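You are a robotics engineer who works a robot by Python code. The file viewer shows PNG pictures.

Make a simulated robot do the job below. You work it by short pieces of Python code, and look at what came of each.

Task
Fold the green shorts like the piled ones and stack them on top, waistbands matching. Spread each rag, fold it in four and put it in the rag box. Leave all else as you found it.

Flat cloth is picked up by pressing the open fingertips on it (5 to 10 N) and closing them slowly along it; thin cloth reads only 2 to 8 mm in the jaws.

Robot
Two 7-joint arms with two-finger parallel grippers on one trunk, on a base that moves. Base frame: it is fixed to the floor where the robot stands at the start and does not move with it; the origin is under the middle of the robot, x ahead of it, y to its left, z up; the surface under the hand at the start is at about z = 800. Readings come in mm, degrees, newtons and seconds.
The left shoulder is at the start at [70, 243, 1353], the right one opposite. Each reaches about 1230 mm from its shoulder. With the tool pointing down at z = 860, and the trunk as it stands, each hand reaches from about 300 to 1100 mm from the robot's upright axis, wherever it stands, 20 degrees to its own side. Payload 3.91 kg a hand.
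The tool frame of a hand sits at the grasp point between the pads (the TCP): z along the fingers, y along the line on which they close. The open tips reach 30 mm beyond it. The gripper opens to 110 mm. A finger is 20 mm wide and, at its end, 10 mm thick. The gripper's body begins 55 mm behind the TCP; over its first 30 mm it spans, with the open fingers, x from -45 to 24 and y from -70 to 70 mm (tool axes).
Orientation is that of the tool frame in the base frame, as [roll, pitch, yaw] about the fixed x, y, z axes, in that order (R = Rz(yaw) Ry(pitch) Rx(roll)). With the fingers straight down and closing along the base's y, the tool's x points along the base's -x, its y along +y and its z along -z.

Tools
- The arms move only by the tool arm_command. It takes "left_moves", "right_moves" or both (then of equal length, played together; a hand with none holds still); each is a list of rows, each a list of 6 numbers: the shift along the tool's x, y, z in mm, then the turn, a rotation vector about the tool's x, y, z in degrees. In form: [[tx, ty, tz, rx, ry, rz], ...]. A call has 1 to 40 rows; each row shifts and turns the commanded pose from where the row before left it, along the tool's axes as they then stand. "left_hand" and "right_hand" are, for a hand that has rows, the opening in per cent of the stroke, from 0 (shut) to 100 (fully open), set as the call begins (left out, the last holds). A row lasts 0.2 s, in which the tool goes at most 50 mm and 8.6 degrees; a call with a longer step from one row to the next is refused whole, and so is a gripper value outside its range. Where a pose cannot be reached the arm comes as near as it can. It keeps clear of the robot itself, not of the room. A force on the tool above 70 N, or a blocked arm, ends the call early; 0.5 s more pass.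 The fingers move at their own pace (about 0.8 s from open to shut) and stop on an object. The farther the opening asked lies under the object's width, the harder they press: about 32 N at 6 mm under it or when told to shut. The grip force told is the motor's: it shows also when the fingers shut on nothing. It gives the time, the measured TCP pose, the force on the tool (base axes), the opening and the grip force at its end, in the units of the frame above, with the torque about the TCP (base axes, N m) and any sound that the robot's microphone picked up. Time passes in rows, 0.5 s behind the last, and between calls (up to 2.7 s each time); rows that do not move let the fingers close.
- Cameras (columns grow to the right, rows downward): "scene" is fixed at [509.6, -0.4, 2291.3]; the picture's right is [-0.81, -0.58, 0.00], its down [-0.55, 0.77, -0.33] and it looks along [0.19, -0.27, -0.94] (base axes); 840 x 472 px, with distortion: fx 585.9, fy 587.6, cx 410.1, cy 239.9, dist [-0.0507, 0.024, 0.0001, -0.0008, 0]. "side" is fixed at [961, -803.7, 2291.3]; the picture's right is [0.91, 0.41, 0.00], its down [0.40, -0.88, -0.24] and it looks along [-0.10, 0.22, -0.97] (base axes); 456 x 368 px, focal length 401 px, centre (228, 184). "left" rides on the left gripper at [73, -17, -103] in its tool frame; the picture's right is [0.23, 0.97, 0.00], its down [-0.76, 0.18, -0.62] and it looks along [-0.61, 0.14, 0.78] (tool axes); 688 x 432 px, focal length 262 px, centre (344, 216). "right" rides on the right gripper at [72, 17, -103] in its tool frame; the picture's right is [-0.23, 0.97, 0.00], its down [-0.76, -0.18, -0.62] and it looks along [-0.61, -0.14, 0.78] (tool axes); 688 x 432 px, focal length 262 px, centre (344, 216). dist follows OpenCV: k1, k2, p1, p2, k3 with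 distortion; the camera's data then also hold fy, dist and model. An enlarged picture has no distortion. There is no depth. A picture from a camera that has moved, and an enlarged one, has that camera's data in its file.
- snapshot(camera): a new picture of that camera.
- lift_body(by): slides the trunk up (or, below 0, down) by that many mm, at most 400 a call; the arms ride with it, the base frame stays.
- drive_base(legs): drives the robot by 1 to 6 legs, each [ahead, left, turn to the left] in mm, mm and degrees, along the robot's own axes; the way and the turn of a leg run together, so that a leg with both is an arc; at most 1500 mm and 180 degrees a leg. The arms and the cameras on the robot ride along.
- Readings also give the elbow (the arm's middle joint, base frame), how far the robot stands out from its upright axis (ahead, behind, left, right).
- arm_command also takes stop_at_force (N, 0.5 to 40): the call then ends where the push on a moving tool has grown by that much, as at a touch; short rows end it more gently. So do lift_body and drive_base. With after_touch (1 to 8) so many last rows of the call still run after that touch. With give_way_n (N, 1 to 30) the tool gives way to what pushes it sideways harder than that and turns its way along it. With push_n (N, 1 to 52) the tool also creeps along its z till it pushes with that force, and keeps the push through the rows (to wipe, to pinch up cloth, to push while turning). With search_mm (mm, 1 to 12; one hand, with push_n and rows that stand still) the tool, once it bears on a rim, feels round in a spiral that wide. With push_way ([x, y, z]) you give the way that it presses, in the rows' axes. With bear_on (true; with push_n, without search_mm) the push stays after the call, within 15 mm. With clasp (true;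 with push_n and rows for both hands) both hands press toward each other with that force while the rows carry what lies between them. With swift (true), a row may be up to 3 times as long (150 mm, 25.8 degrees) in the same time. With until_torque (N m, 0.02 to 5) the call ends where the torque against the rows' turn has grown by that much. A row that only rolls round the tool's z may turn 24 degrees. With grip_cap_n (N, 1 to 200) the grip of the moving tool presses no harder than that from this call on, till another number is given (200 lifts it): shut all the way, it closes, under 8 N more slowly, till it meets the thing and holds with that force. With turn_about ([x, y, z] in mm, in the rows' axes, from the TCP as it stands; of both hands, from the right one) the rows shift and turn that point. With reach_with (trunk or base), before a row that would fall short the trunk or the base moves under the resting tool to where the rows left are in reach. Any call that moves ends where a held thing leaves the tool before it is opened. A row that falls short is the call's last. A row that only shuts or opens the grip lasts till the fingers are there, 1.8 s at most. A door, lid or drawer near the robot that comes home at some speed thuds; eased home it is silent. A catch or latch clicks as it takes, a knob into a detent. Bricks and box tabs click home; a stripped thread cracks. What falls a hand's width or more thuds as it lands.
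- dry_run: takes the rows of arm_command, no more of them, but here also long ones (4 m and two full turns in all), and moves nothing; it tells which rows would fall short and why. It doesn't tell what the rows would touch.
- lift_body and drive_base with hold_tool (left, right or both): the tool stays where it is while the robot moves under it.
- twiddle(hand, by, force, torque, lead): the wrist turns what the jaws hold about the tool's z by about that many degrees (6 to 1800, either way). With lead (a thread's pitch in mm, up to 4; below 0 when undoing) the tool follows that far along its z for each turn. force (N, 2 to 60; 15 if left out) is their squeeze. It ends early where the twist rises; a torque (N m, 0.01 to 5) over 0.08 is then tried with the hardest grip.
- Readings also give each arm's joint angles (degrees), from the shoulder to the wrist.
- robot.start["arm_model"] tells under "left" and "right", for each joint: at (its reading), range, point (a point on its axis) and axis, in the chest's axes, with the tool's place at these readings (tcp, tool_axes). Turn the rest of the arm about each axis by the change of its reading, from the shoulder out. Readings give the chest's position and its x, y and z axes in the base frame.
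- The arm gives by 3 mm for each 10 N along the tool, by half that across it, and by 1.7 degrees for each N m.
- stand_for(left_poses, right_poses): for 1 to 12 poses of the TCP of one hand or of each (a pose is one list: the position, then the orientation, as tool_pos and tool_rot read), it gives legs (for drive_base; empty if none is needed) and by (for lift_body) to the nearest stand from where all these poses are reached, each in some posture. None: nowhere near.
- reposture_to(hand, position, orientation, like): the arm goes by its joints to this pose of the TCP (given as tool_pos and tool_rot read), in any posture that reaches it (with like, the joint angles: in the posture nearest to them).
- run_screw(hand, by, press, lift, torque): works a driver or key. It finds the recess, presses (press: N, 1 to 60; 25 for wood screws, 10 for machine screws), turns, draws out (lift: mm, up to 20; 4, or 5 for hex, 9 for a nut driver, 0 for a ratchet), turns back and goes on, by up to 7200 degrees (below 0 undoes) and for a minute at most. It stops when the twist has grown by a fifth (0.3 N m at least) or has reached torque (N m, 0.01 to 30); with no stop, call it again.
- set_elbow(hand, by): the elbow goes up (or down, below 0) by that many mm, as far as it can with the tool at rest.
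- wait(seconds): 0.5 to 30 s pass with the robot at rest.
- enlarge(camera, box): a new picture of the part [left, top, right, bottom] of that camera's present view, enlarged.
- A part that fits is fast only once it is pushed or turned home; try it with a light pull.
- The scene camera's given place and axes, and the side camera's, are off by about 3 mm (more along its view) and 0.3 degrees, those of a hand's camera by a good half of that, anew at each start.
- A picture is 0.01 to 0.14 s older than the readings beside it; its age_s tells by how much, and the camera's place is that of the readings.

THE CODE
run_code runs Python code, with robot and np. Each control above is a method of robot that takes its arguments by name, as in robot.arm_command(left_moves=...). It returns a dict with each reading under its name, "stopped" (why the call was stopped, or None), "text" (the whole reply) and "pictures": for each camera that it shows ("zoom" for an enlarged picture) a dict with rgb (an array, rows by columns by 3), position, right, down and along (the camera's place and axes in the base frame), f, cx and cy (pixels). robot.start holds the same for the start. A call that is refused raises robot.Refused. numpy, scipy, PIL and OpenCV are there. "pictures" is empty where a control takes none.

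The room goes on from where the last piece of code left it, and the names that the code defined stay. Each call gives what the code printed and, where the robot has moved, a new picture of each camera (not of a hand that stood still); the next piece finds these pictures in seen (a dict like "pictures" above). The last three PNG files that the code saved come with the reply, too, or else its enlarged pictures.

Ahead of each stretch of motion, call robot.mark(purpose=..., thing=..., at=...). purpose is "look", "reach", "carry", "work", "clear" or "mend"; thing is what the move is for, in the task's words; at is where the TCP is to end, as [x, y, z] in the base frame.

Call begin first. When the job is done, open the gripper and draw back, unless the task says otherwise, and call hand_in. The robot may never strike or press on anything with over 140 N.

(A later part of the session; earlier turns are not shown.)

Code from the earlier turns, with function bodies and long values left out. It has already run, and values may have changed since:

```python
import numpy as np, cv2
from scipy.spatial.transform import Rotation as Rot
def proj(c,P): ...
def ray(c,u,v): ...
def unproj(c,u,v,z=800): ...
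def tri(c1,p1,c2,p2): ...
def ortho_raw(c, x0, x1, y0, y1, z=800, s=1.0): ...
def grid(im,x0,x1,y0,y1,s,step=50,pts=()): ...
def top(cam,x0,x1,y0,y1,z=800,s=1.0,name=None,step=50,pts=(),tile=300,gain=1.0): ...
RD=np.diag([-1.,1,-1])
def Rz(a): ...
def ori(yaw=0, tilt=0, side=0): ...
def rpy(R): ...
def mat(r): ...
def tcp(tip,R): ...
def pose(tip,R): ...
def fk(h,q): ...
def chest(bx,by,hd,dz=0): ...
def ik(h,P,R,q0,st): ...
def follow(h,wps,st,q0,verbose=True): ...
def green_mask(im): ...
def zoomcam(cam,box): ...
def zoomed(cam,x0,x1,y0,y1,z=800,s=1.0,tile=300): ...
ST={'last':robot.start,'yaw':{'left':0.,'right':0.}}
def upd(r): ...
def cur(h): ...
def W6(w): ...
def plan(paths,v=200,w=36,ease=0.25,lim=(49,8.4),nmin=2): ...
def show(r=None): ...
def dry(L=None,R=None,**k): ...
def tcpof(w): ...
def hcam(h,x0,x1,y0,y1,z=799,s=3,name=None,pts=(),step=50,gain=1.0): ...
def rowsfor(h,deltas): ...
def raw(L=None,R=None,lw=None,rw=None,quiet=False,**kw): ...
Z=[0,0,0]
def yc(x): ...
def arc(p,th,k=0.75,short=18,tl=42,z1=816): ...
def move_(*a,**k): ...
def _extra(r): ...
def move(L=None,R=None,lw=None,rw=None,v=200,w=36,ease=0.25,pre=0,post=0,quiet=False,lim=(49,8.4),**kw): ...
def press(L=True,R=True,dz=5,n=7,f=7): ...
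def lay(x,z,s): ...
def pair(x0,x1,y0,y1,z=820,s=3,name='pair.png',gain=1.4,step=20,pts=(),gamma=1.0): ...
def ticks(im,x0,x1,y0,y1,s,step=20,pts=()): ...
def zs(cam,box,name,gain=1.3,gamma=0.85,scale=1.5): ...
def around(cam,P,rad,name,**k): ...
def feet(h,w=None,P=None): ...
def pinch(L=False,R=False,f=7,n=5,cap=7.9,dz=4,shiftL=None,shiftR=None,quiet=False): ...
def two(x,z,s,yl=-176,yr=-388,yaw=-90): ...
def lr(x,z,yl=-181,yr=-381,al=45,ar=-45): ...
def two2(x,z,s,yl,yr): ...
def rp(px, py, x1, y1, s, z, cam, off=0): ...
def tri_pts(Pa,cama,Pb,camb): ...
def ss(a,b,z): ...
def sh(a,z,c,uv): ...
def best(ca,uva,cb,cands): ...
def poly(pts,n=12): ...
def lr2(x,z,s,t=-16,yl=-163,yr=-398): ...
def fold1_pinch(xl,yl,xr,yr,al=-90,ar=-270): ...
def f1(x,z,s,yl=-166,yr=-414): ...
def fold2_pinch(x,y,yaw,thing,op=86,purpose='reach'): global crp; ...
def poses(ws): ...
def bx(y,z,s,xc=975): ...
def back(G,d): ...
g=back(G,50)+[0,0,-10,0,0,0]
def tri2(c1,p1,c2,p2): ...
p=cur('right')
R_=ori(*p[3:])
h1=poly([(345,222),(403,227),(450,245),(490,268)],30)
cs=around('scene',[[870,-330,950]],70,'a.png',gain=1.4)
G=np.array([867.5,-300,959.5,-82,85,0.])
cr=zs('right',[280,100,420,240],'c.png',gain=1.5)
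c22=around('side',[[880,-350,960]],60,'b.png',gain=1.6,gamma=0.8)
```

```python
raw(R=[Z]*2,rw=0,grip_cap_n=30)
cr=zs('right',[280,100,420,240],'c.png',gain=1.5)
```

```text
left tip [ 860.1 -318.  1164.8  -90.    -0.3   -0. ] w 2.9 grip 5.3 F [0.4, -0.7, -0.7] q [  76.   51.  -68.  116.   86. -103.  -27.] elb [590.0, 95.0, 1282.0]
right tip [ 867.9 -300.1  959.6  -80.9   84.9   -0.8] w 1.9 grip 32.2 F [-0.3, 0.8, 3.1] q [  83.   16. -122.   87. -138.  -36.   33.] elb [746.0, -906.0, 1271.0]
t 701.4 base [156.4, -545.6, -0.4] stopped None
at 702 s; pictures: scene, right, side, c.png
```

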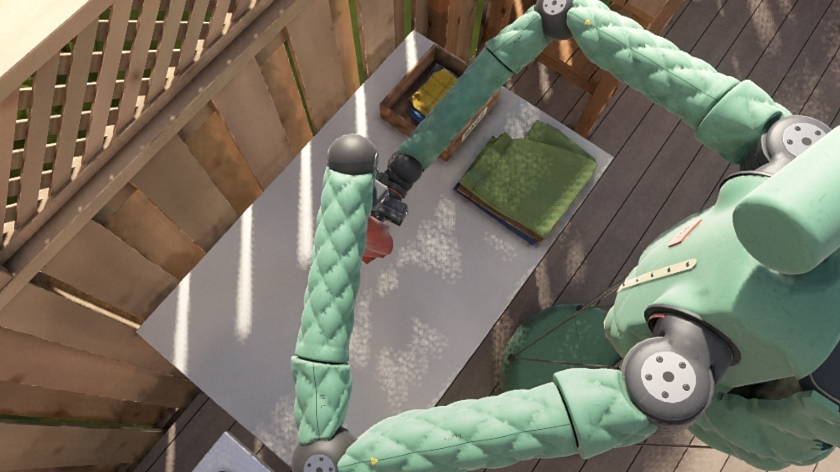

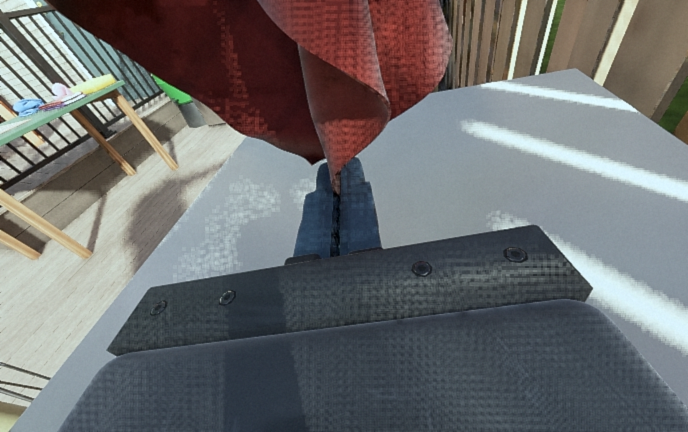

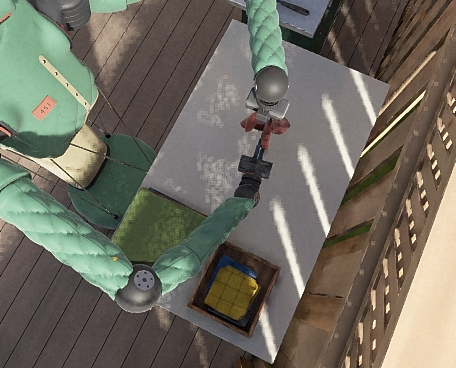

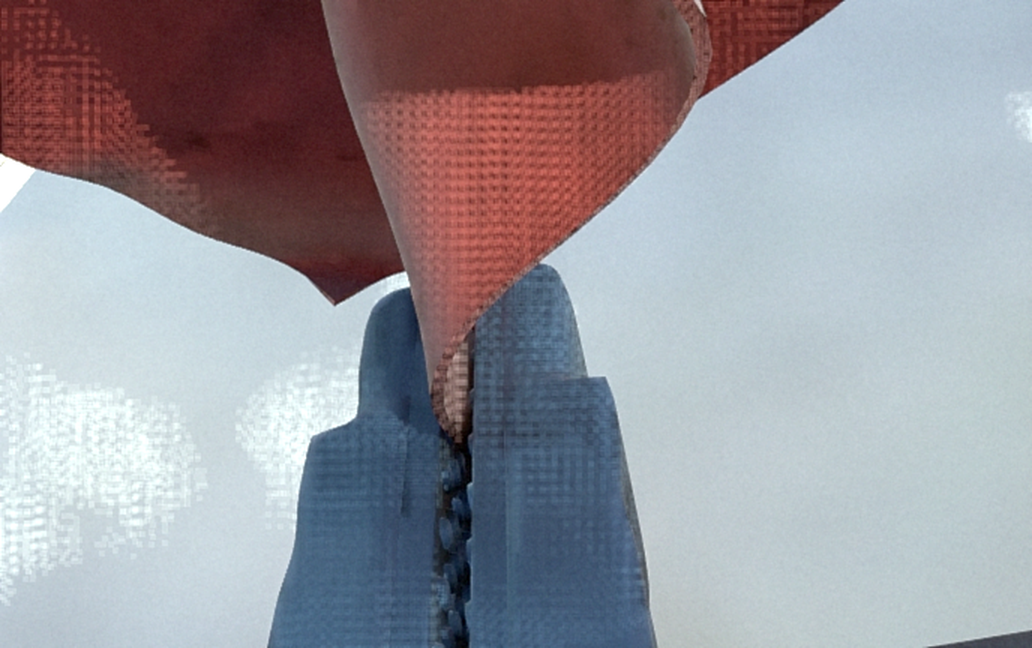

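```python
Rw=[[850,-385,1020,-86,55,0],[835,-438,1125,-92,12,0]]
Lw=[[858,-275,1160,-90,0,0],[855,-240,1120,-90,-10,0]]
Rw2=[[832,-440,1160,-92,2,0],[826,-432,1197,-91,-10,0],[820,-410,1208,-90,-15,0]]
Lw2=[[856,-215,1130,-90,-16,0],[862,-160,1090,-95,-38,0],[872,-215,985,-105,-66,0]]
dry(L=Lw+Lw2,R=Rw+Rw2)
robot.mark(purpose='work',thing='red rag (hand over to its corner)',at=tcpof(Rw[-1]))
move(L=Lw,R=Rw,v=180,w=38)
robot.mark(purpose='reach',thing='next corner of the red rag',at=tcpof(Lw2[-1]))
move(L=Lw2,R=Rw2,lw=30,v=160,w=36,pre=3,post=3)
cl=zs('left',[230,10,430,260],'a.png',gain=1.8,gamma=0.75)
c1=around('scene',[[820,-400,1050],[820,-400,900]],95,'b.png',gain=1.4)
cr=zs('right',[240,0,420,200],'c.png',gain=1.4)
```

```text
21 right hand would fall short: row 9, 10, 11, 12, 13, 14, 15, 16, 17, 19 (row 9: joint 3, 5 at its end (1 is at the shoulder); short by 15.0 mm and 6.0 degrees; the last pose is in reach with the trunk moved by -150.0 mm; with reach_with the robot looks for a place from which the rows are in reach)
OFF left [ -0.2 -13.6  25.6  -0.    7.3  -0.1]
OFF right [  3.8  21.7 -55.2   3.   22.5  -0.4]
['right hand out of reach, approached as far as the arm can: row 8 (row 8: joint 3, 5 at its end (1 is at the shoulder); short by 4.0 mm and 2.0 degrees)']
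left tip [ 854.8 -253.6 1145.6  -90.    -2.7   -0.1] w 2.9 grip 5.7 F [0.3, -1.2, -0.7] q [ 73.  58. -67. 116.  87. -99. -34.] elb [537.0, 137.0, 1275.0]
right tip [ 838.8 -416.3 1069.8  -89.    34.5   -0.4] w 1.9 grip 32.0 F [-1.0, -0.3, 1.5] q [ 126.    6. -146.  110. -164.  -13.   88.] elb [679.0, -823.0, 1646.0]
t 704.6 base [156.4, -545.6, -0.4] stopped None
OFF left [-15.4 -38.3 159.9  15.   62.8  -0.2]
OFF right [  19.3   -6.3 -136.7    1.    49.5   -0.3]
['right hand out of reach, approached as far as the arm can: row 4 (row 4: joint 3, 5 at its end (1 is at the shoulder); short by 5.0 mm and 2.0 degrees)']
left tip [ 856.6 -253.3 1144.9  -90.    -3.2   -0.2] w 30.1 grip 0.0 F [0.7, -1.1, -0.4] q [ 73.  58. -66. 116.  87. -99. -34.] elb [536.0, 138.0, 1274.0]
right tip [ 839.3 -416.3 1071.3  -89.    34.5   -0.3] w 1.9 grip 31.7 F [-1.2, -0.3, 1.2] q [ 126.    6. -146.  110. -164.  -13.   88.] elb [678.0, -823.0, 1648.0]
t 707.0 base [156.4, -545.6, -0.4] stopped None
at 709 s; pictures: scene, right, left, side, a.png, b.png, c.png
```

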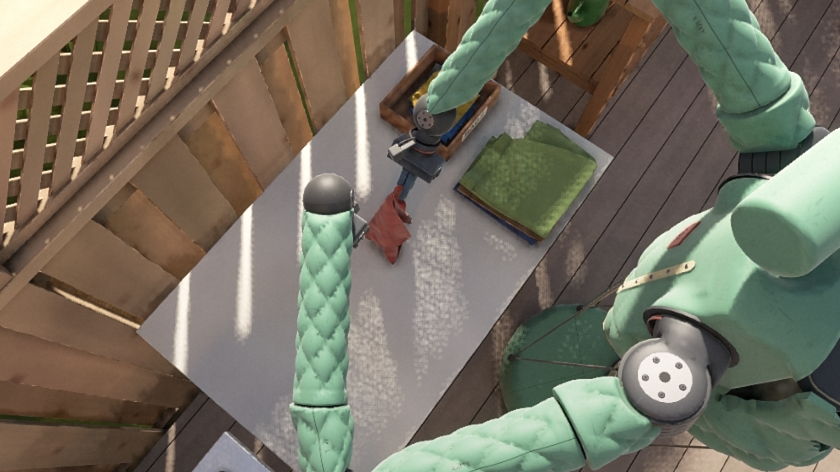

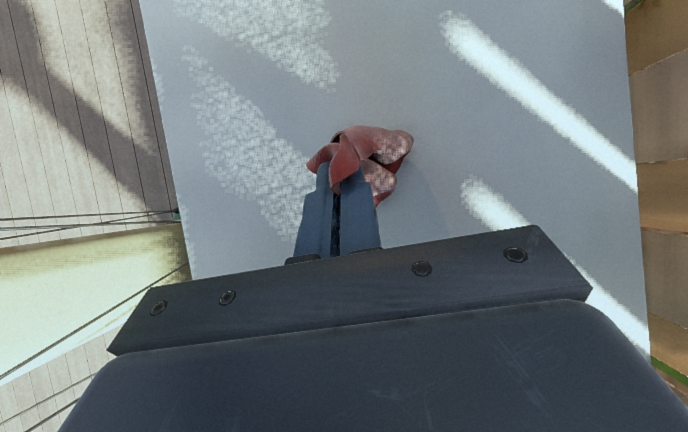

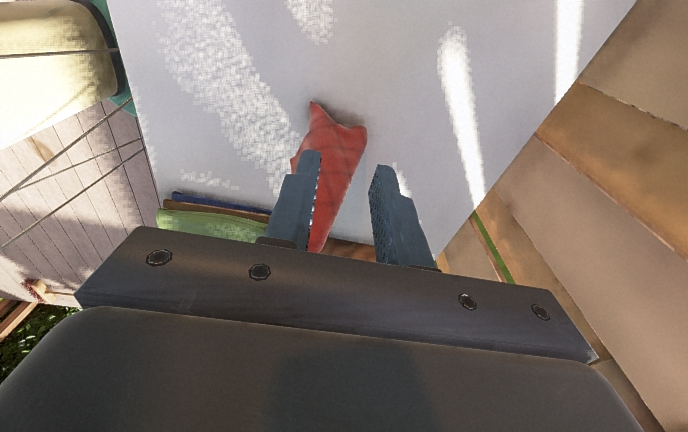

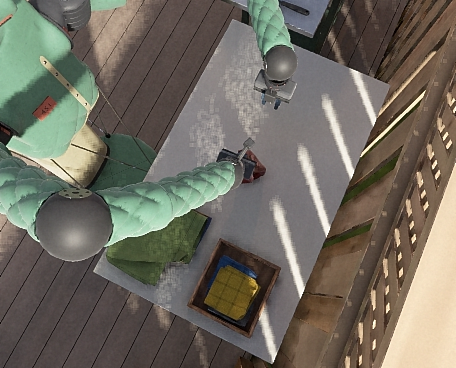

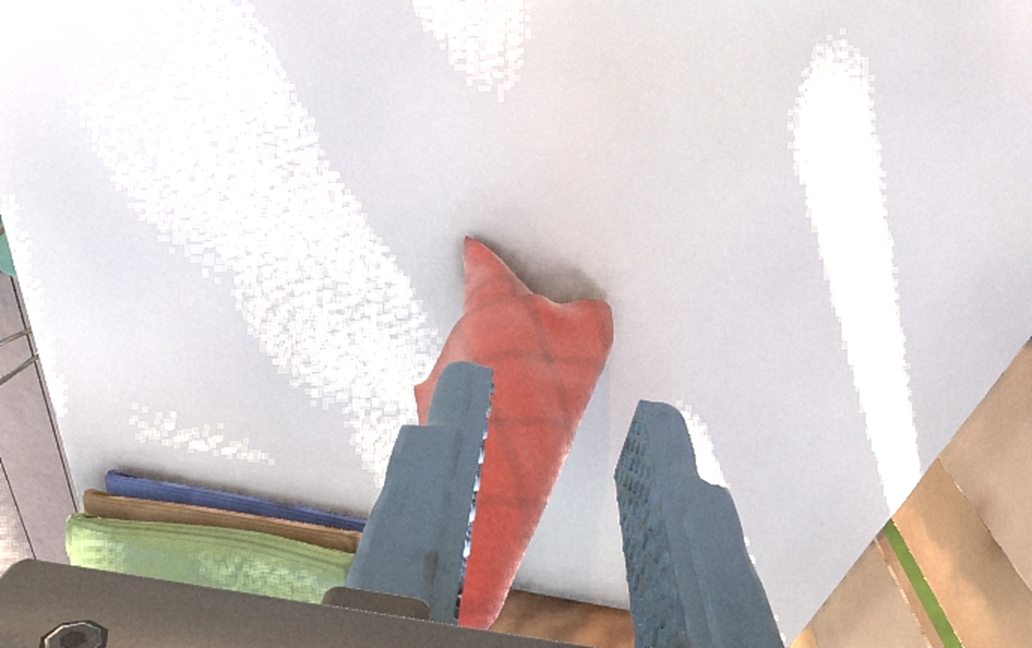

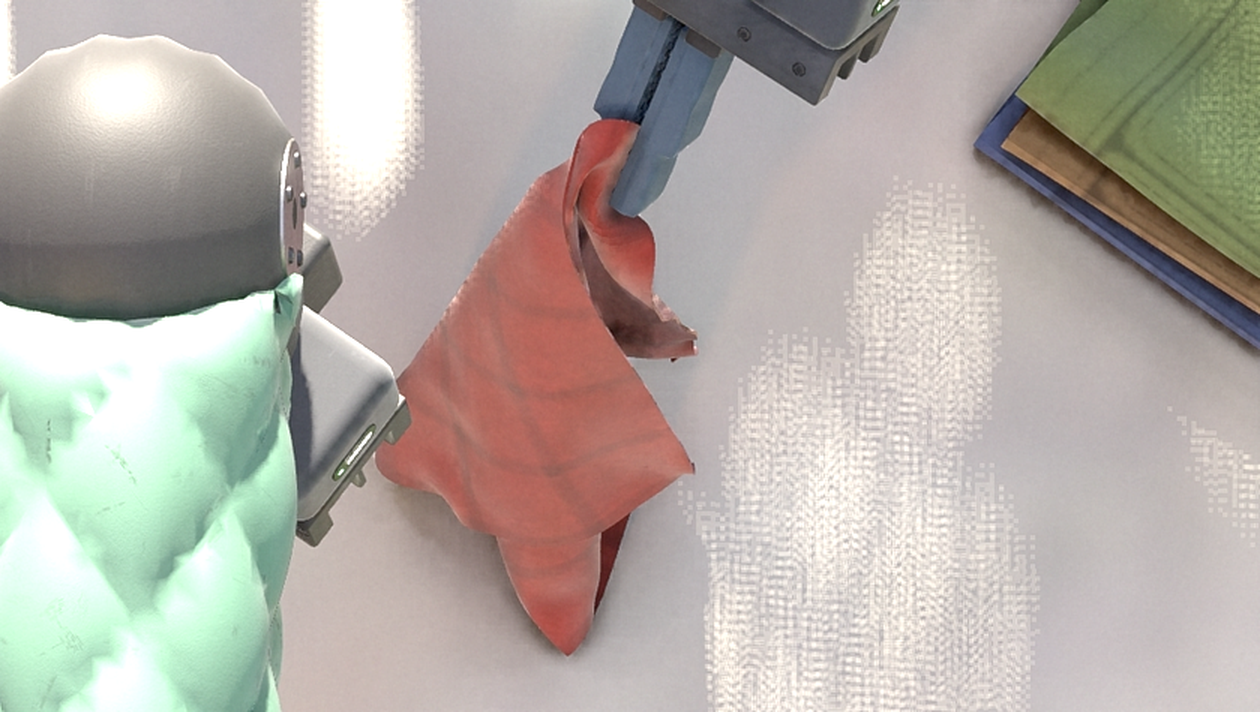

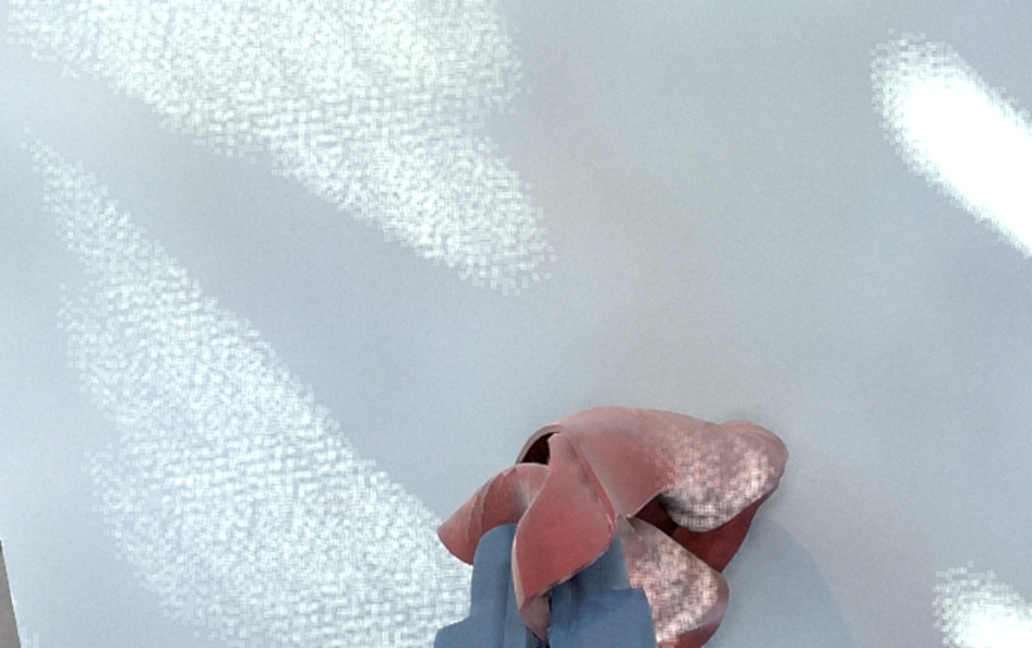

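```python
am=robot.start['arm_model']['right']
print({k:(v if not isinstance(v,list) or len(v)<5 else [ (j['at'],j['range']) for j in v]) for k,v in am.items()})
print([k for k in ST['last'].keys()])
```

```text
Traceback (most recent call last):
  File "code229", line 2, in <module>
    print({k:(v if not isinstance(v,list) or len(v)<5 else [ (j['at'],j['range']) for j in v]) for k,v in am.items()})
                                                              ~^^^^^^
TypeError: 'float' object is not subscriptable
at 709 s; pictures: none, as the robot has not moved
```

```python
print(am); print({k:v for k,v in ST['last'].items() if k not in ('text','pictures')})
```

```text
{'at': [40.2, 58.79, -42.74, 119.27, -110.14, 102.46, -132.08], 'range': [[-66.0, 170.0], [-23.0, 147.0], [-147.0, 147.0], [2.0, 144.0], [-164.0, 164.0], [-115.0, 115.0], [-172.0, 172.0]], 'point': [[57.5, -154.2, 1.5], [57.5, -240.8, 1.6], [112.4, -379.7, -61.9], [275.1, -690.6, -208.7], [406.9, -596.1, -184.7], [627.8, -349.9, -108.2], [628.7, -350.0, -163.2]], 'axis': [[0.0, -1.0, 0.0012], [-0.7578, -0.0008, -0.6525], [0.3381, -0.8558, -0.3915], [0.1043, -0.3794, 0.9193], [0.6507, 0.7251, 0.2254], [-0.7421, 0.6701, -0.0137], [0.0167, -0.0019, -0.9999]], 'slides': [False, False, False, False, False, False, False], 'tcp': [631.0, -350.3, -298.1], 'tool_axes': [[-0.9999, -0.0001, -0.0167], [-0.0001, 1.0, -0.0019], [0.0167, -0.0019, -0.9999]]}
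{'stopped': None, 'time': 707.0, 'left_tool_pos': [856.5, -251.6, 1174.9], 'left_tool_rot': [179.8, 3.2, 90.0], 'left_ft_force': [0.7, -1.1, -0.4], 'left_torque': [0.14, 0.09, -0.01], 'left_width': 30.1, 'left_grip_force': 0.0, 'left_joint angles': [72.8, 58.1, -66.5, 115.7, 86.7, -98.8, -34.1], 'left_elbow': [536.0, 138.0, 1274.0], 'right_tool_pos': [839.4, -433.3, 1096.0], 'right_tool_rot': [179.7, -34.5, 91.0], 'right_ft_force': [-1.2, -0.3, 1.2], 'right_torque': [-0.09, -0.11, -0.05], 'right_width': 1.9, 'right_grip_force': 31.7, 'right_joint angles': [126.3, 5.8, -146.3, 110.2, -163.7, -13.2, 87.8], 'right_elbow': [678.0, -823.0, 1648.0], 'trunk travel left (down, up)': [-798.0, 142.0], 'robot x, y, heading': [156.4, -545.6, -0.4], 'stands out': [760.0, 270.0, 780.0, 360.0], 'chest position': [169.2, -538.6, 1352.3], 'chest axes': [[0.9999, -0.0076, -0.0097], [0.0076, 1.0, -0.0032], [0.0097, 0.0031, 0.9999]], 'arm_model': {'left': {'at': [62.63, 37.83, -63.55, 92.52, 68.47, -98.83, 47.92], 'range': [[-66.0, 170.0], [-23.0, 147.0], [-147.0, 147.0], [2.0, 144.0], [-164.0, 164.0], [-115.0, 115.0], [-172.0, 172.0]], 'point': [[57.5, 157.6, 1.1], [57.5, 244.2, 1.0], [171.9, 343.6, -57.0], [464.3, 549.4, -186.7], [596.9, 453.9, -173.2], [820.8, 205.0, -116.9], [821.7, 204.9, -171.9]], 'axis': [[0.0, -1.0, 0.0012], [0.4516, 0.0011, 0.8922], [-0.7047, -0.6129, 0.3574], [-0.1605, -0.3529, -0.9218], [-0.6595, 0.7332, -0.1659], [-0.742, -0.6703, -0.0123], [-0.0175, 0.0011, 0.9998]], 'slides': [False, False, False, False, False, False, False], 'tcp': [824.1, 204.8, -306.9], 'tool_axes': [[-0.9998, -0.0002, -0.0175], [-0.0002, 1.0, -0.0011], [0.0175, -0.0011, -0.9998]]}, 'right': {'at': [40.2, 58.79, -42.74, 119.27, -110.14, 102.46, -132.08], 'range': [[-66.0, 170.0], [-23.0, 147.0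], [-147.0, 147.0], [2.0, 144.0], [-164.0, 164.0], [-115.0, 115.0], [-172.0, 172.0]], 'point': [[57.5, -154.2, 1.5], [57.5, -240.8, 1.6], [112.4, -379.7, -61.9], [275.1, -690.6, -208.7], [406.9, -596.1, -184.7], [627.8, -349.9, -108.2], [628.7, -350.0, -163.2]], 'axis': [[0.0, -1.0, 0.0012], [-0.7578, -0.0008, -0.6525], [0.3381, -0.8558, -0.3915], [0.1043, -0.3794, 0.9193], [0.6507, 0.7251, 0.2254], [-0.7421, 0.6701, -0.0137], [0.0167, -0.0019, -0.9999]], 'slides': [False, False, False, False, False, False, False], 'tcp': [631.0, -350.3, -298.1], 'tool_axes': [[-0.9999, -0.0001, -0.0167], [-0.0001, 1.0, -0.0019], [0.0167, -0.0019, -0.9999]]}}, "left joints allow a turn about the tool's z of": [130.0, -200.0], "right joints allow a turn about the tool's z of": [80.0, -260.0], 'left_mean force': [0.3, -0.67, -0.71], 'right_mean force': [-0.23, 0.71, 3.37], 'left_still pressing with': 7, 'right hand out of reach, approached as far as the arm can': 'row 4 (row 4: joint 3, 5 at its end (1 is at the shoulder); short by 5.0 mm and 2.0 degrees)'}
at 709 s; pictures: none, as the robot has not moved
```

```python
from scipy.optimize import least_squares
def fk(h,q):
    m=robot.start['arm_model'][h]; Rm=np.eye(3); t=np.zeros(3); pts=[]
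    for i in range(7):
        p=np.array(m['point'][i]); a=np.array(m['axis'][i]); a=a/np.linalg.norm(a)
        pts.append(Rm@p+t)
        Ri=Rot.from_rotvec(a*np.radians(q[i]-m['at'][i])).as_matrix()
        t=Rm@(p-Ri@p)+t; Rm=Rm@Ri
    Cx=np.array(ST['last']['chest axes']).T; cp=np.array(ST['last']['chest position'])
    return Cx@(Rm@np.array(m['tcp'])+t)+cp, Cx@Rm@np.array(m['tool_axes']).T, np.array([Cx@p+cp for p in pts])
q0=np.array(ST['last']['right_joint angles'])
P,Rm,pts=fk('right',q0); print(P.round(1),ST['last']['right_tool_pos'],pts[3].round(0))
def ik(h,pose,like):
    T=np.array(tcpof(pose)); Rt=ori(*pose[3:])
    def f(q):
        P,Rm,_=fk(h,q); return np.r_[P-T,300*Rot.from_matrix(Rm@Rt.T).as_rotvec(),0.02*(q-like)]
    return least_squares(f,np.array(like,float)).x
for pose,like in [([835,-420,1120,-90,10,0],[85,20,-85,108,-100,75,10]),([835,-420,1120,-90,0,0],[100,14,-100,108,-92,75,10]),([835,-420,1120,-90,0,0],[115,10,-120,108,-95,50,20]),([835,-420,1120,-90,15,0],[115,10,-120,108,-115,40,35])]:
    q1=ik('right',pose,np.array(like,float)); print(pose,q1.round(0))
    for s in np.linspace(0,1,6):
        P,Rm,pts=fk('right',q0+(q1-q0)*s); e=Rot.from_matrix(Rm@RD).as_euler('xyz',degrees=True)
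        print('   ',(P+30*Rm[:,2]).round(0),np.round([e[2],e[1],-e[0]]),pts[3].round(0))
```

```text
[ 829.6 -431.9 1103.5] [839.4, -433.3, 1096.0] [ 678. -816. 1649.]
[835, -420, 1120, -90, 10, 0] [ 86.  22. -87. 105. -92.  82.  -7.]
    [ 830. -415. 1079.] [-89.  35.  -1.] [ 678. -816. 1649.]
    [ 857. -332. 1097.] [-85.  43. -16.] [ 711. -841. 1586.]
    [ 883. -305. 1113.] [-88.  42. -25.] [ 734. -866. 1519.]
    [ 892. -320. 1115.] [-94.  33. -23.] [ 746. -893. 1451.]
    [ 874. -362. 1112.] [-97.  20. -15.] [ 748. -920. 1384.]
    [ 835. -420. 1120.] [-90.  10.  -0.] [ 739. -949. 1318.]
[835, -420, 1120, -90, 0, 0] [  98.   17. -100.  103.  -84.   80.   -6.]
    [ 830. -415. 1079.] [-89.  35.  -1.] [ 678. -816. 1649.]
    [ 875. -350. 1100.] [-86.  41. -17.] [ 702. -833. 1605.]
    [ 909. -333. 1112.] [-89.  37. -26.] [ 721. -850. 1560.]
    [ 916. -349. 1110.] [-96.  27. -25.] [ 735. -868. 1514.]
    [ 888. -382. 1107.] [-98.  12. -16.] [ 744. -887. 1467.]
    [ 835. -420. 1120.] [-90.   0.  -0.] [ 748. -906. 1421.]
[835, -420, 1120, -90, 0, 0] [ 110.   13. -115.  103.  -74.   67.   -9.]
    [ 830. -415. 1079.] [-89.  35.  -1.] [ 678. -816. 1649.]
    [ 880. -368. 1103.] [-87.  39. -16.] [ 692. -827. 1625.]
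    [ 917. -360. 1115.] [-90.  35. -25.] [ 704. -838. 1601.]
    [ 924. -376. 1113.] [-95.  24. -25.] [ 715. -849. 1576.]
    [ 895. -400. 1109.] [-97.  11. -16.] [ 723. -861. 1551.]
    [ 835. -420. 1120.] [-90.   0.  -0.] [ 731. -873. 1525.]
[835, -420, 1120, -90, 15, 0] [ 105.   21. -110.  107.  -78.   58.  -10.]
    [ 830. -415. 1079.] [-89.  35.  -1.] [ 678. -816. 1649.]
    [ 866. -367. 1102.] [-87.  41. -14.] [ 696. -841. 1616.]
    [ 896. -356. 1115.] [-89.  40. -21.] [ 709. -867. 1582.]
    [ 903. -370. 1115.] [-93.  32. -21.] [ 719. -892. 1547.]
    [ 882. -394. 1111.] [-95.  22. -13.] [ 725. -918. 1511.]
    [ 835. -420. 1120.] [-90.  15.  -0.] [ 727. -944. 1476.]
at 709 s; pictures: none, as the robot has not moved
```

```python
for s1,t1 in [(-12,36),(-18,36),(-25,36),(-18,42),(-25,42),(-18,30),(-25,28)]:
    print(s1,t1,end=' ')
    dry(R=[[838,-416,1085,-89,t1,s1],[836,-418,1105,-90,12,s1*0.6],[835,-420,1115,-90,-8,0]])
```

```text
-12 36 12 right hand would fall short: row 5, 6, 7, 8, 9, 10, 11 (row 5: joint 3, 5 at its end (1 is at the shoulder); short by 4.0 mm and 3.0 degrees; another posture of the arm reaches the last pose; with reach_with the robot looks for a place from which the rows are in reach)
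-18 36 14 every row is in reach
-25 36 15 every row is in reach
-18 42 15 right hand would fall short: row 8 (row 8: joint 3 at its end (1 is at the shoulder); short by 2.0 mm and 3.0 degrees; another posture of the arm reaches the last pose; with reach_with the robot looks for a place from which the rows are in reach)
-25 42 16 every row is in reach
-18 30 12 every row is in reach
-25 28 13 every row is in reach
at 711 s; pictures: scene, side
```

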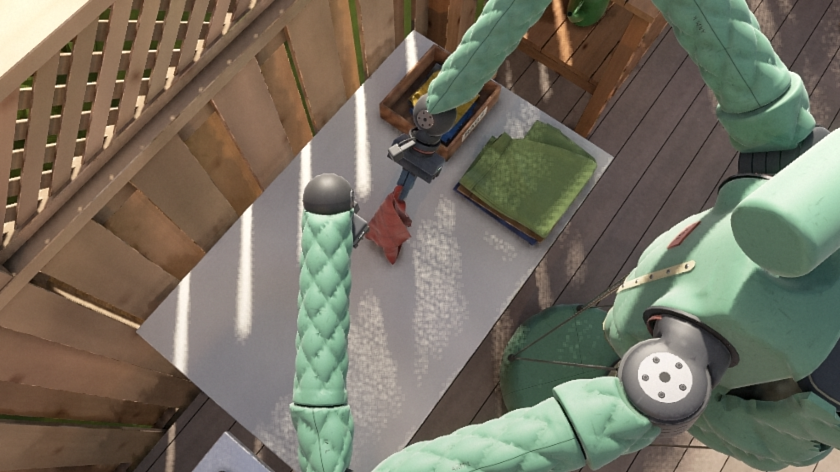

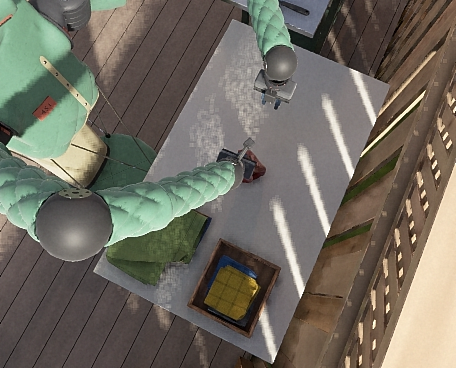

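```python
Rw=[[838,-416,1085,-89,30,-22],[836,-418,1105,-90,12,-13],[835,-420,1118,-90,-8,0]]
for yaw,tilt in [(-30,-55),(-10,-55),(10,-55),(0,-66),(0,-45)]:
    G=np.array([812,-385,935,yaw,tilt,0.]); g=back(G,120)
    Lw=[[800,-225,1110,-70,-20,0],[720,-270,1040,(yaw-70)/2,-40,0],list(g)]
    print(yaw,tilt,g.round(0),end=' '); dry(L=Lw+[list(G)],R=Rw+[Rw[-1]])
    print(ik('left',G,np.array([55,55,-75,120,60,-60,40.])).round(0))
```

```text
-30 -55 [ 727. -336. 1004.  -30.  -55.    0.] 19 every row is in reach
[ 36.  59. -66. 129.  13. -46.  54.]
-10 -55 [ 715. -368. 1004.  -10.  -55.    0.] 22 left hand would fall short: row 14, 15, 16, 17 (row 14: joint 4 at its end (1 is at the shoulder); short by 17.0 mm and 5.0 degrees; another posture of the arm reaches the last pose; with reach_with the robot looks for a place from which the rows are in reach)
[ 37.  53. -70. 131.   0. -68.  72.]
10 -55 [ 715. -402. 1004.   10.  -55.    0.] 25 left hand would fall short: row 15, 16, 17, 18, 19, 20 (row 15: joint 4 at its end (1 is at the shoulder); short by 25.0 mm and 8.0 degrees; another posture of the arm reaches the last pose; with reach_with the robot looks for a place from which the rows are in reach)
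[ 40.  46. -74. 129.  -4. -90.  85.]
0 -66 [ 702. -385.  984.    0.  -66.    0.] 24 left hand would fall short: row 14, 15, 16, 17, 18, 19 (row 14: joint 4 at its end (1 is at the shoulder); short by 16.0 mm and 6.0 degrees; another posture of the arm reaches the last pose; with reach_with the robot looks for a place from which the rows are in reach)
[ 34.  49. -72. 130. -19. -76.  83.]
0 -45 [ 727. -385. 1020.    0.  -45.    0.] 23 left hand would fall short: row 14, 15, 16, 17, 18 (row 14: joint 4 at its end (1 is at the shoulder); short by 9.0 mm and 3.0 degrees; another posture of the arm reaches the last pose; with reach_with the robot looks for a place from which the rows are in reach)
[ 43.  50. -73. 130.  11. -82.  77.]
at 711 s; pictures: scene, side
```

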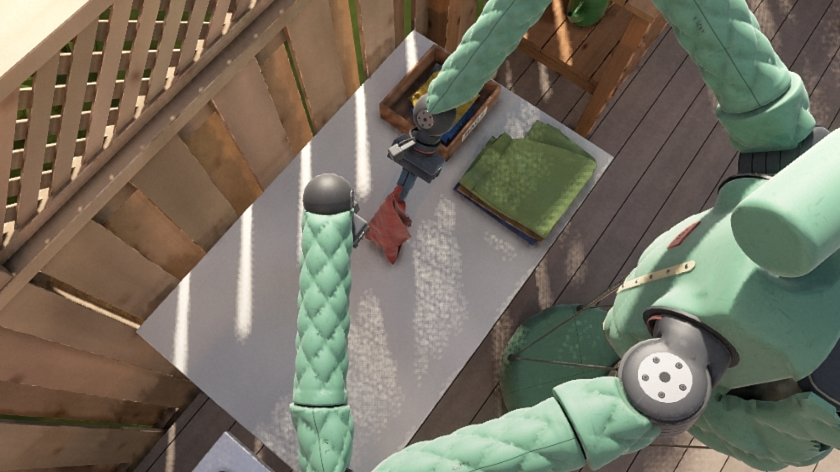

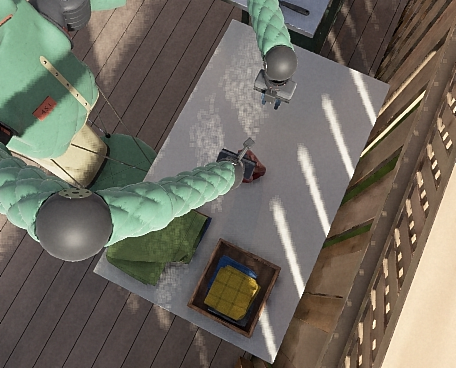

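```python
Rw=[[842,-416,1085,-89,30,-22],[848,-418,1102,-90,12,-13],[852,-420,1112,-90,-8,0]]
Lw=[[820,-235,1110,-80,-18,0],[780,-240,1050,-66,-35,0],[755,-275,985,-52,-45,0]]
r=dry(L=Lw,R=Rw); print(r if not isinstance(r,dict) else '')
```

```text
12 every row is in reach
None
at 711 s; pictures: scene, side
```

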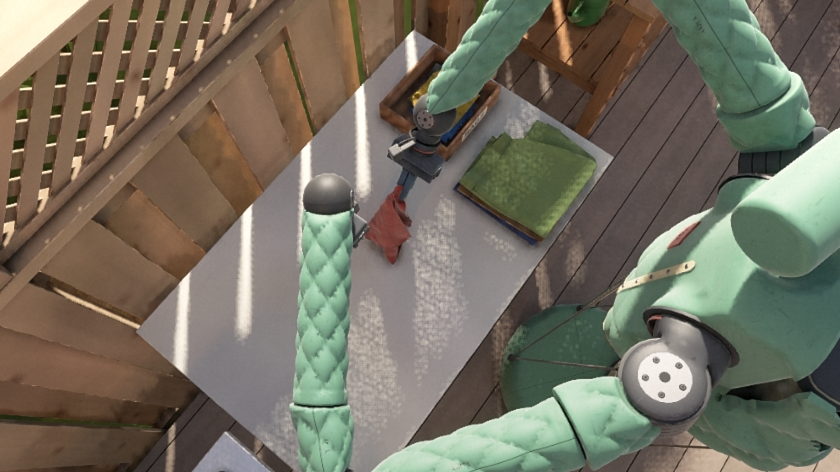

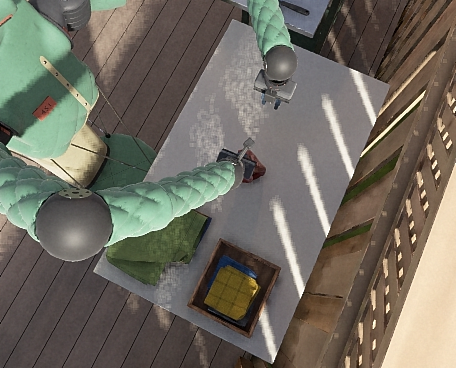

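```python
robot.mark(purpose='reach',thing='next corner of the red rag',at=tcpof(Lw[-1]))
move(L=Lw,R=Rw,lw=30,v=150,w=36,post=2)
cl=around('left',[[840,-400,1000],[840,-390,830]],80,'a.png',gain=1.4,gamma=0.8)
c1=around('scene',[[830,-400,1000],[830,-400,860]],85,'b.png',gain=1.4)
c2=around('side',[[830,-400,1000],[830,-400,860]],100,'c.png',gain=1.4)
```

```text
left tip [ 753.9 -275.4  986.4  -52.1  -44.9    0.2] w 30.1 grip 0.1 F [0.7, -1.5, -0.4] q [ 42.  78. -66. 132.  64. -34.   4.] elb [339.0, 221.0, 1255.0]
right tip [ 851.5 -420.3 1112.4  -90.2   -8.1   -0. ] w 1.9 grip 31.8 F [-0.3, -0.4, -0.1] q [ 124.    1. -131.   99.  -58.   59.  -16.] elb [689.0, -771.0, 1631.0]
t 714.8 base [156.4, -545.6, -0.4] stopped None
at 716 s; pictures: scene, right, left, side, a.png, b.png, c.png
```

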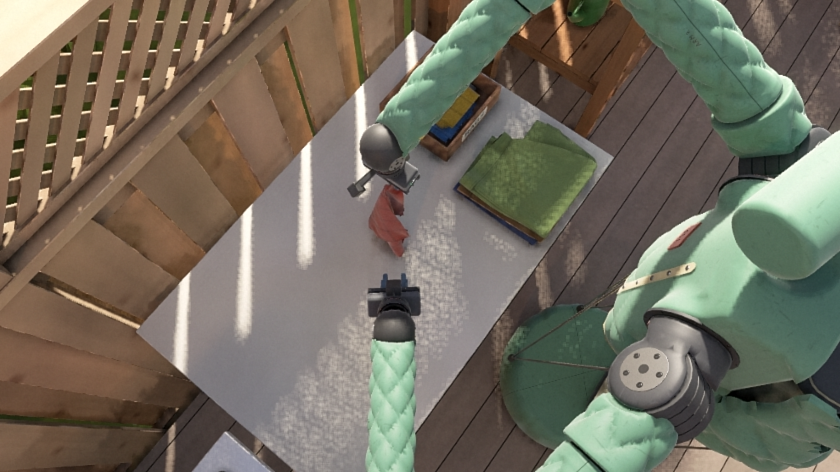

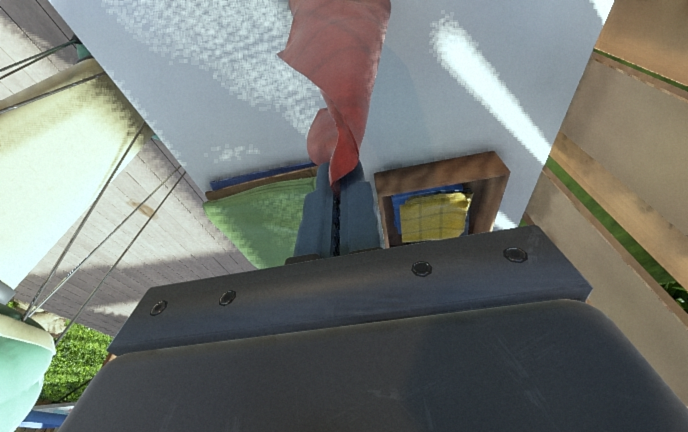

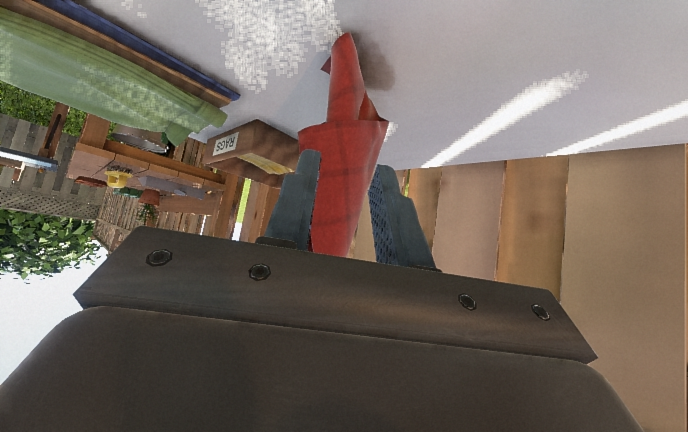

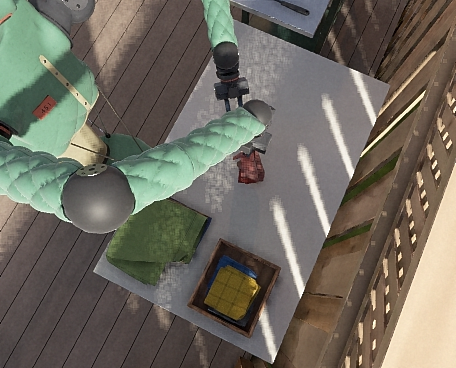

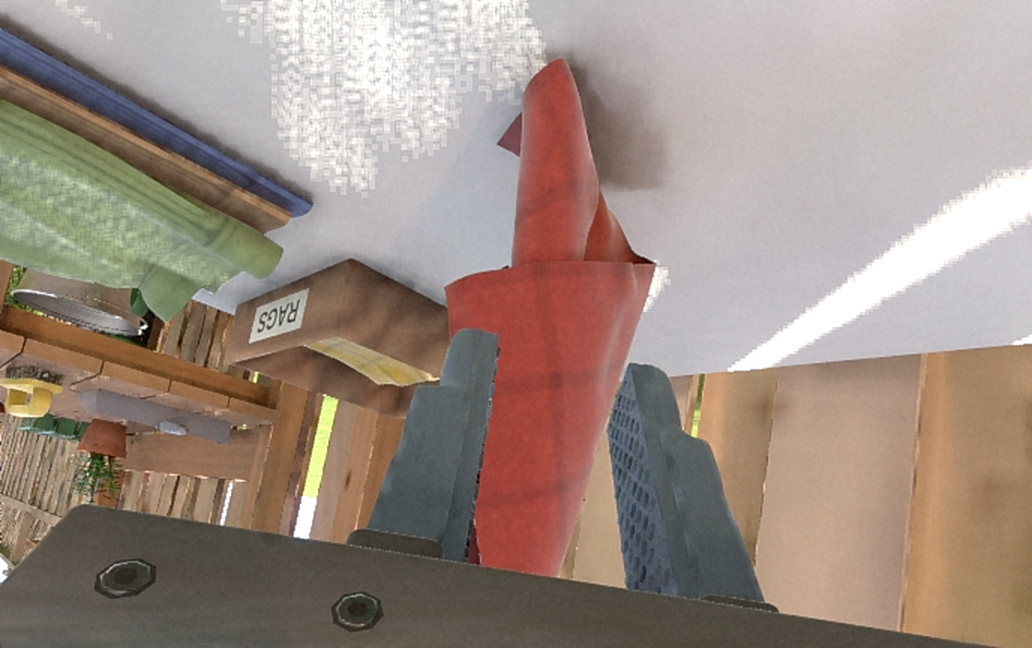

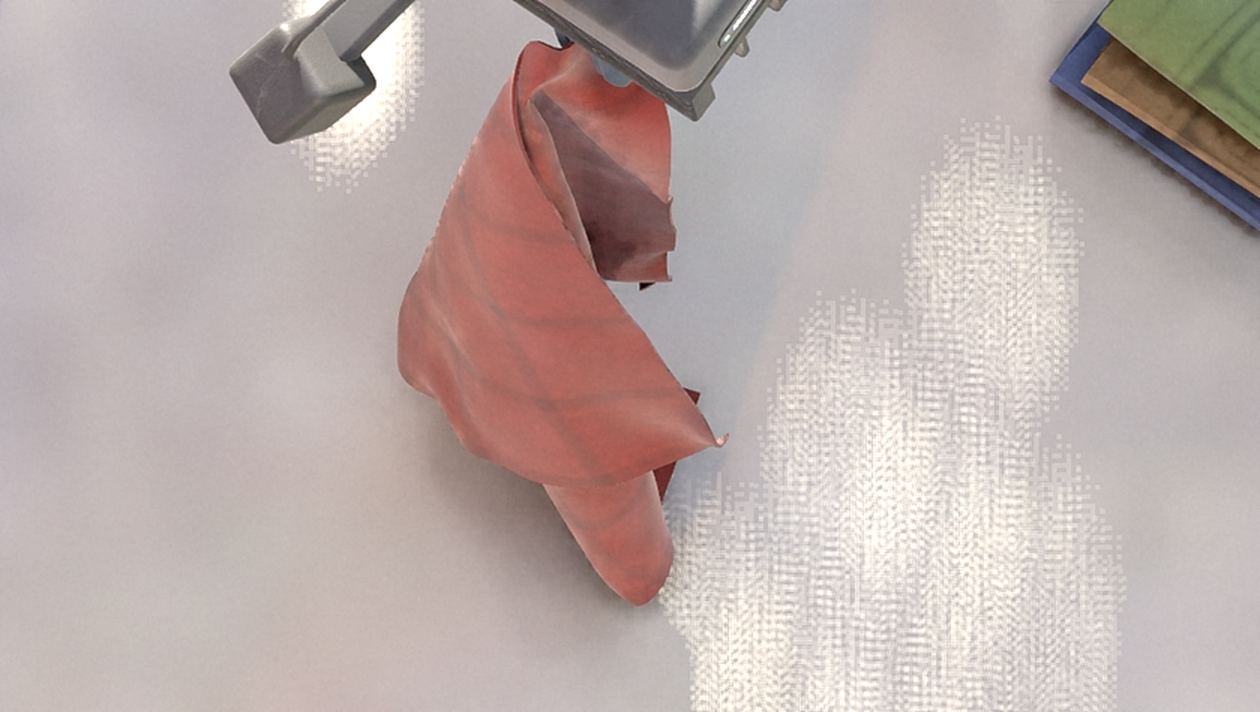

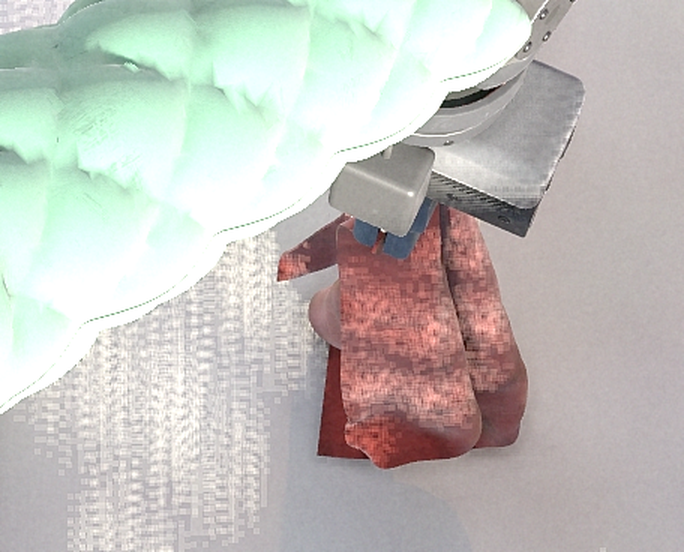

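```python
print(tri(cl,(445,287),c1,(728,435)),tri(cl,(445,287),c2,(277,281)),tri(c1,(728,435),c2,(277,281)))
C=tri(cl,(445,287),c1,(728,435))[0]
cl2=around('left',[C+[10,5,5]],35,'a.png',gain=1.4,gamma=0.8)
c12=around('scene',[C+[10,5,5]],35,'b.png',gain=1.4)
cr2=around('right',[C+[10,5,5]],40,'c.png',gain=1.3)
lh=poly([(728,435),(720,446),(700,451),(655,470),(600,484),(545,484),(500,465)],20)
for q in [(460,278),(480,272),(510,267),(550,263),(590,262)]: print('lower',q,best(cl,q,c1,lh))
```

```text
(array([ 799.6 , -403.46,  913.09]), np.float64(0.9383596636814662)) (array([ 799.56, -401.53,  913.83]), np.float64(1.0842696482643588)) (array([ 799.44, -402.37,  916.07]), np.float64(1.953869156435267))
lower (460, 278) (array([ 802.8, -396.7,  908.7]), 0.1, (np.float64(706.0), np.float64(450.0)))
lower (480, 272) (array([ 808.6, -390.2,  904.4]), 0.0, (np.float64(680.0), np.float64(460.0)))
lower (510, 267) (array([ 817.1, -380. ,  900.1]), 0.3, (np.float64(641.0), np.float64(474.0)))
lower (550, 263) (array([ 830.8, -368.5,  894.1]), 0.2, (np.float64(586.0), np.float64(484.0)))
lower (590, 262) (array([ 850.1, -361.6,  885.7]), 0.3, (np.float64(527.0), np.float64(476.0)))
at 716 s; pictures: a.png, b.png, c.png
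```

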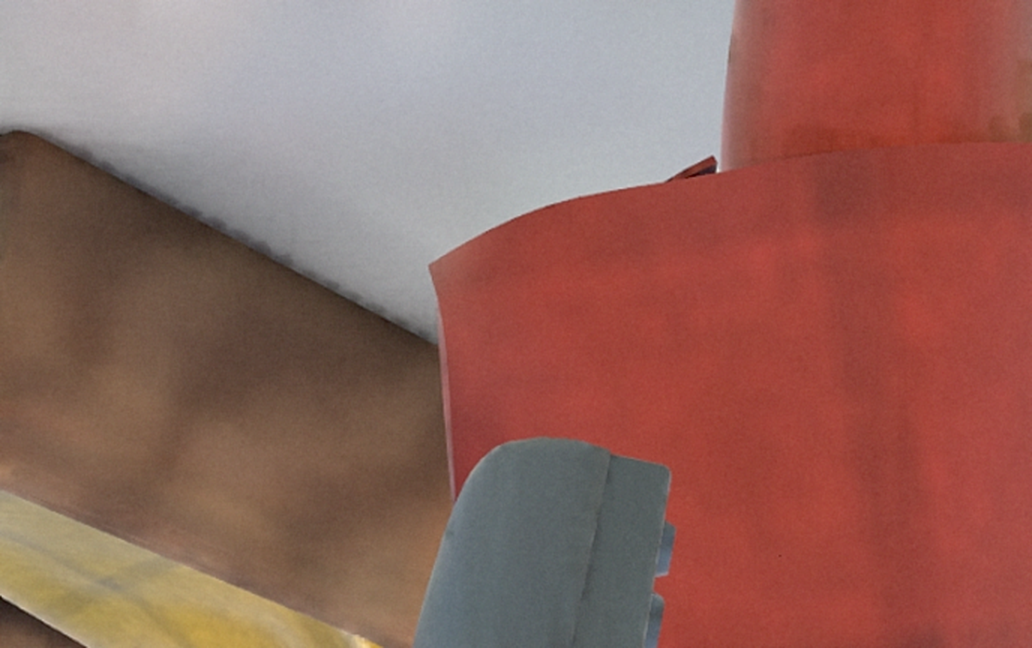

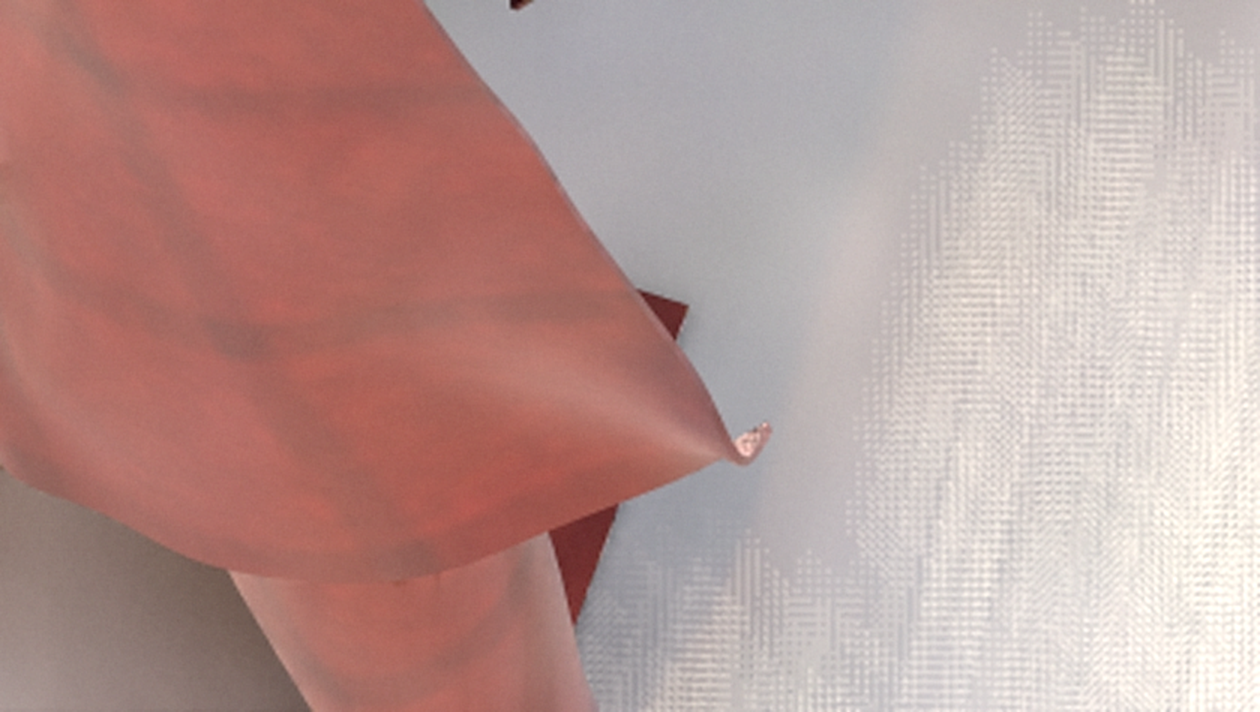

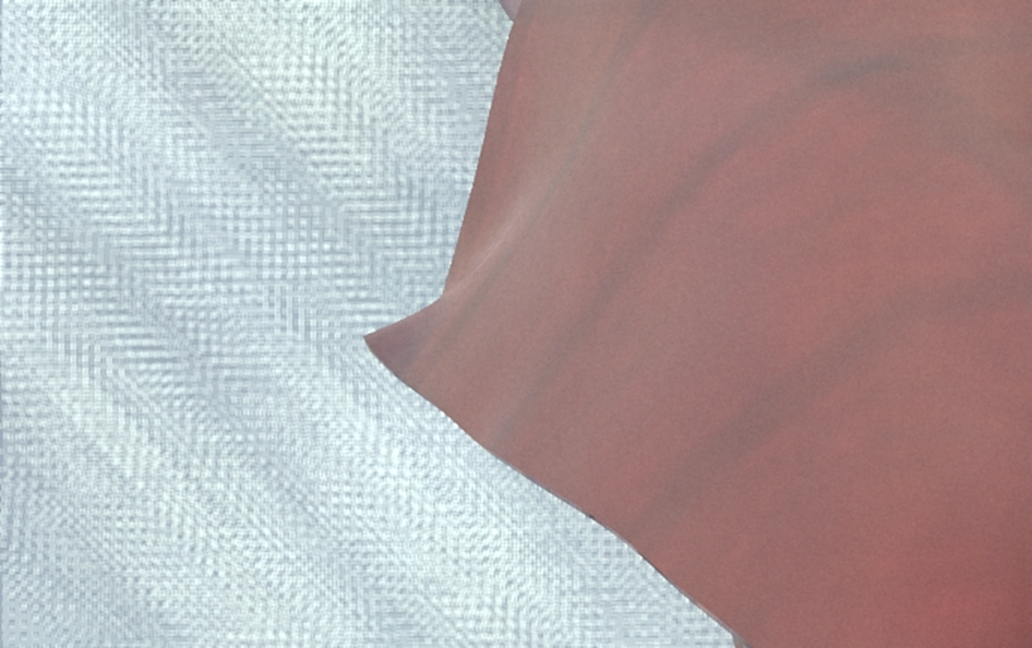

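```python
uh=poly([(365,337),(400,378),(480,440),(560,497),(630,545),(740,645)],20)
for q in [(438,310),(442,370),(447,440),(453,495)]: print('upper',q,best(cl2,q,cr2,uh))
for yaw,tilt in [(10,-55),(25,-55),(35,-55),(45,-50),(35,-45),(25,-65)]:
    G=np.array([818,-383,912,yaw,tilt,0.]); g=back(G,62)
    Lw=[[745,-345,960,(yaw-52)/2,-48,0],list(g),list(G)]
    print(yaw,tilt,g.round(0),end=' '); dry(L=Lw)
    print(ik('left',G,np.array([45,45,-75,125,0,-80,90.])).round(0))
```

```text
upper (438, 310) (array([ 793.2, -392.7,  924.3]), 3.1, (np.float64(365.0), np.float64(337.0)))
upper (442, 370) (array([ 794.6, -391.6,  930.4]), 2.7, (np.float64(365.0), np.float64(337.0)))
upper (447, 440) (array([ 796.1, -390.3,  937.4]), 2.2, (np.float64(365.0), np.float64(337.0)))
upper (453, 495) (array([ 797.4, -389.2,  942.8]), 2.1, (np.float64(365.0), np.float64(337.0)))
10 -55 [ 768. -392.  948.   10.  -55.    0.] 15 every row is in reach
[ 43.  46. -79. 127.  -5. -88.  89.]
25 -55 [ 772. -404.  948.   25.  -55.    0.] 17 every row is in reach
[  42.   40.  -76.  124.   -5. -103.   95.]
35 -55 [ 776. -412.  948.   35.  -55.    0.] 19 every row is in reach
[  41.   36.  -74.  121.   -5. -112.   98.]
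45 -50 [ 784. -417.  952.   45.  -50.    0.] 20 every row is in reach
[  40.   33.  -70.  119.    0. -119.  103.]
35 -45 [ 782. -408.  956.   35.  -45.    0.] 19 every row is in reach
[  42.   37.  -71.  122.    7. -110.   99.]
25 -65 [ 767. -407.  938.   25.  -65.    0.] 18 every row is in reach
[  41.   40.  -80.  123.  -18. -104.   95.]
at 716 s; pictures: scene, side
```

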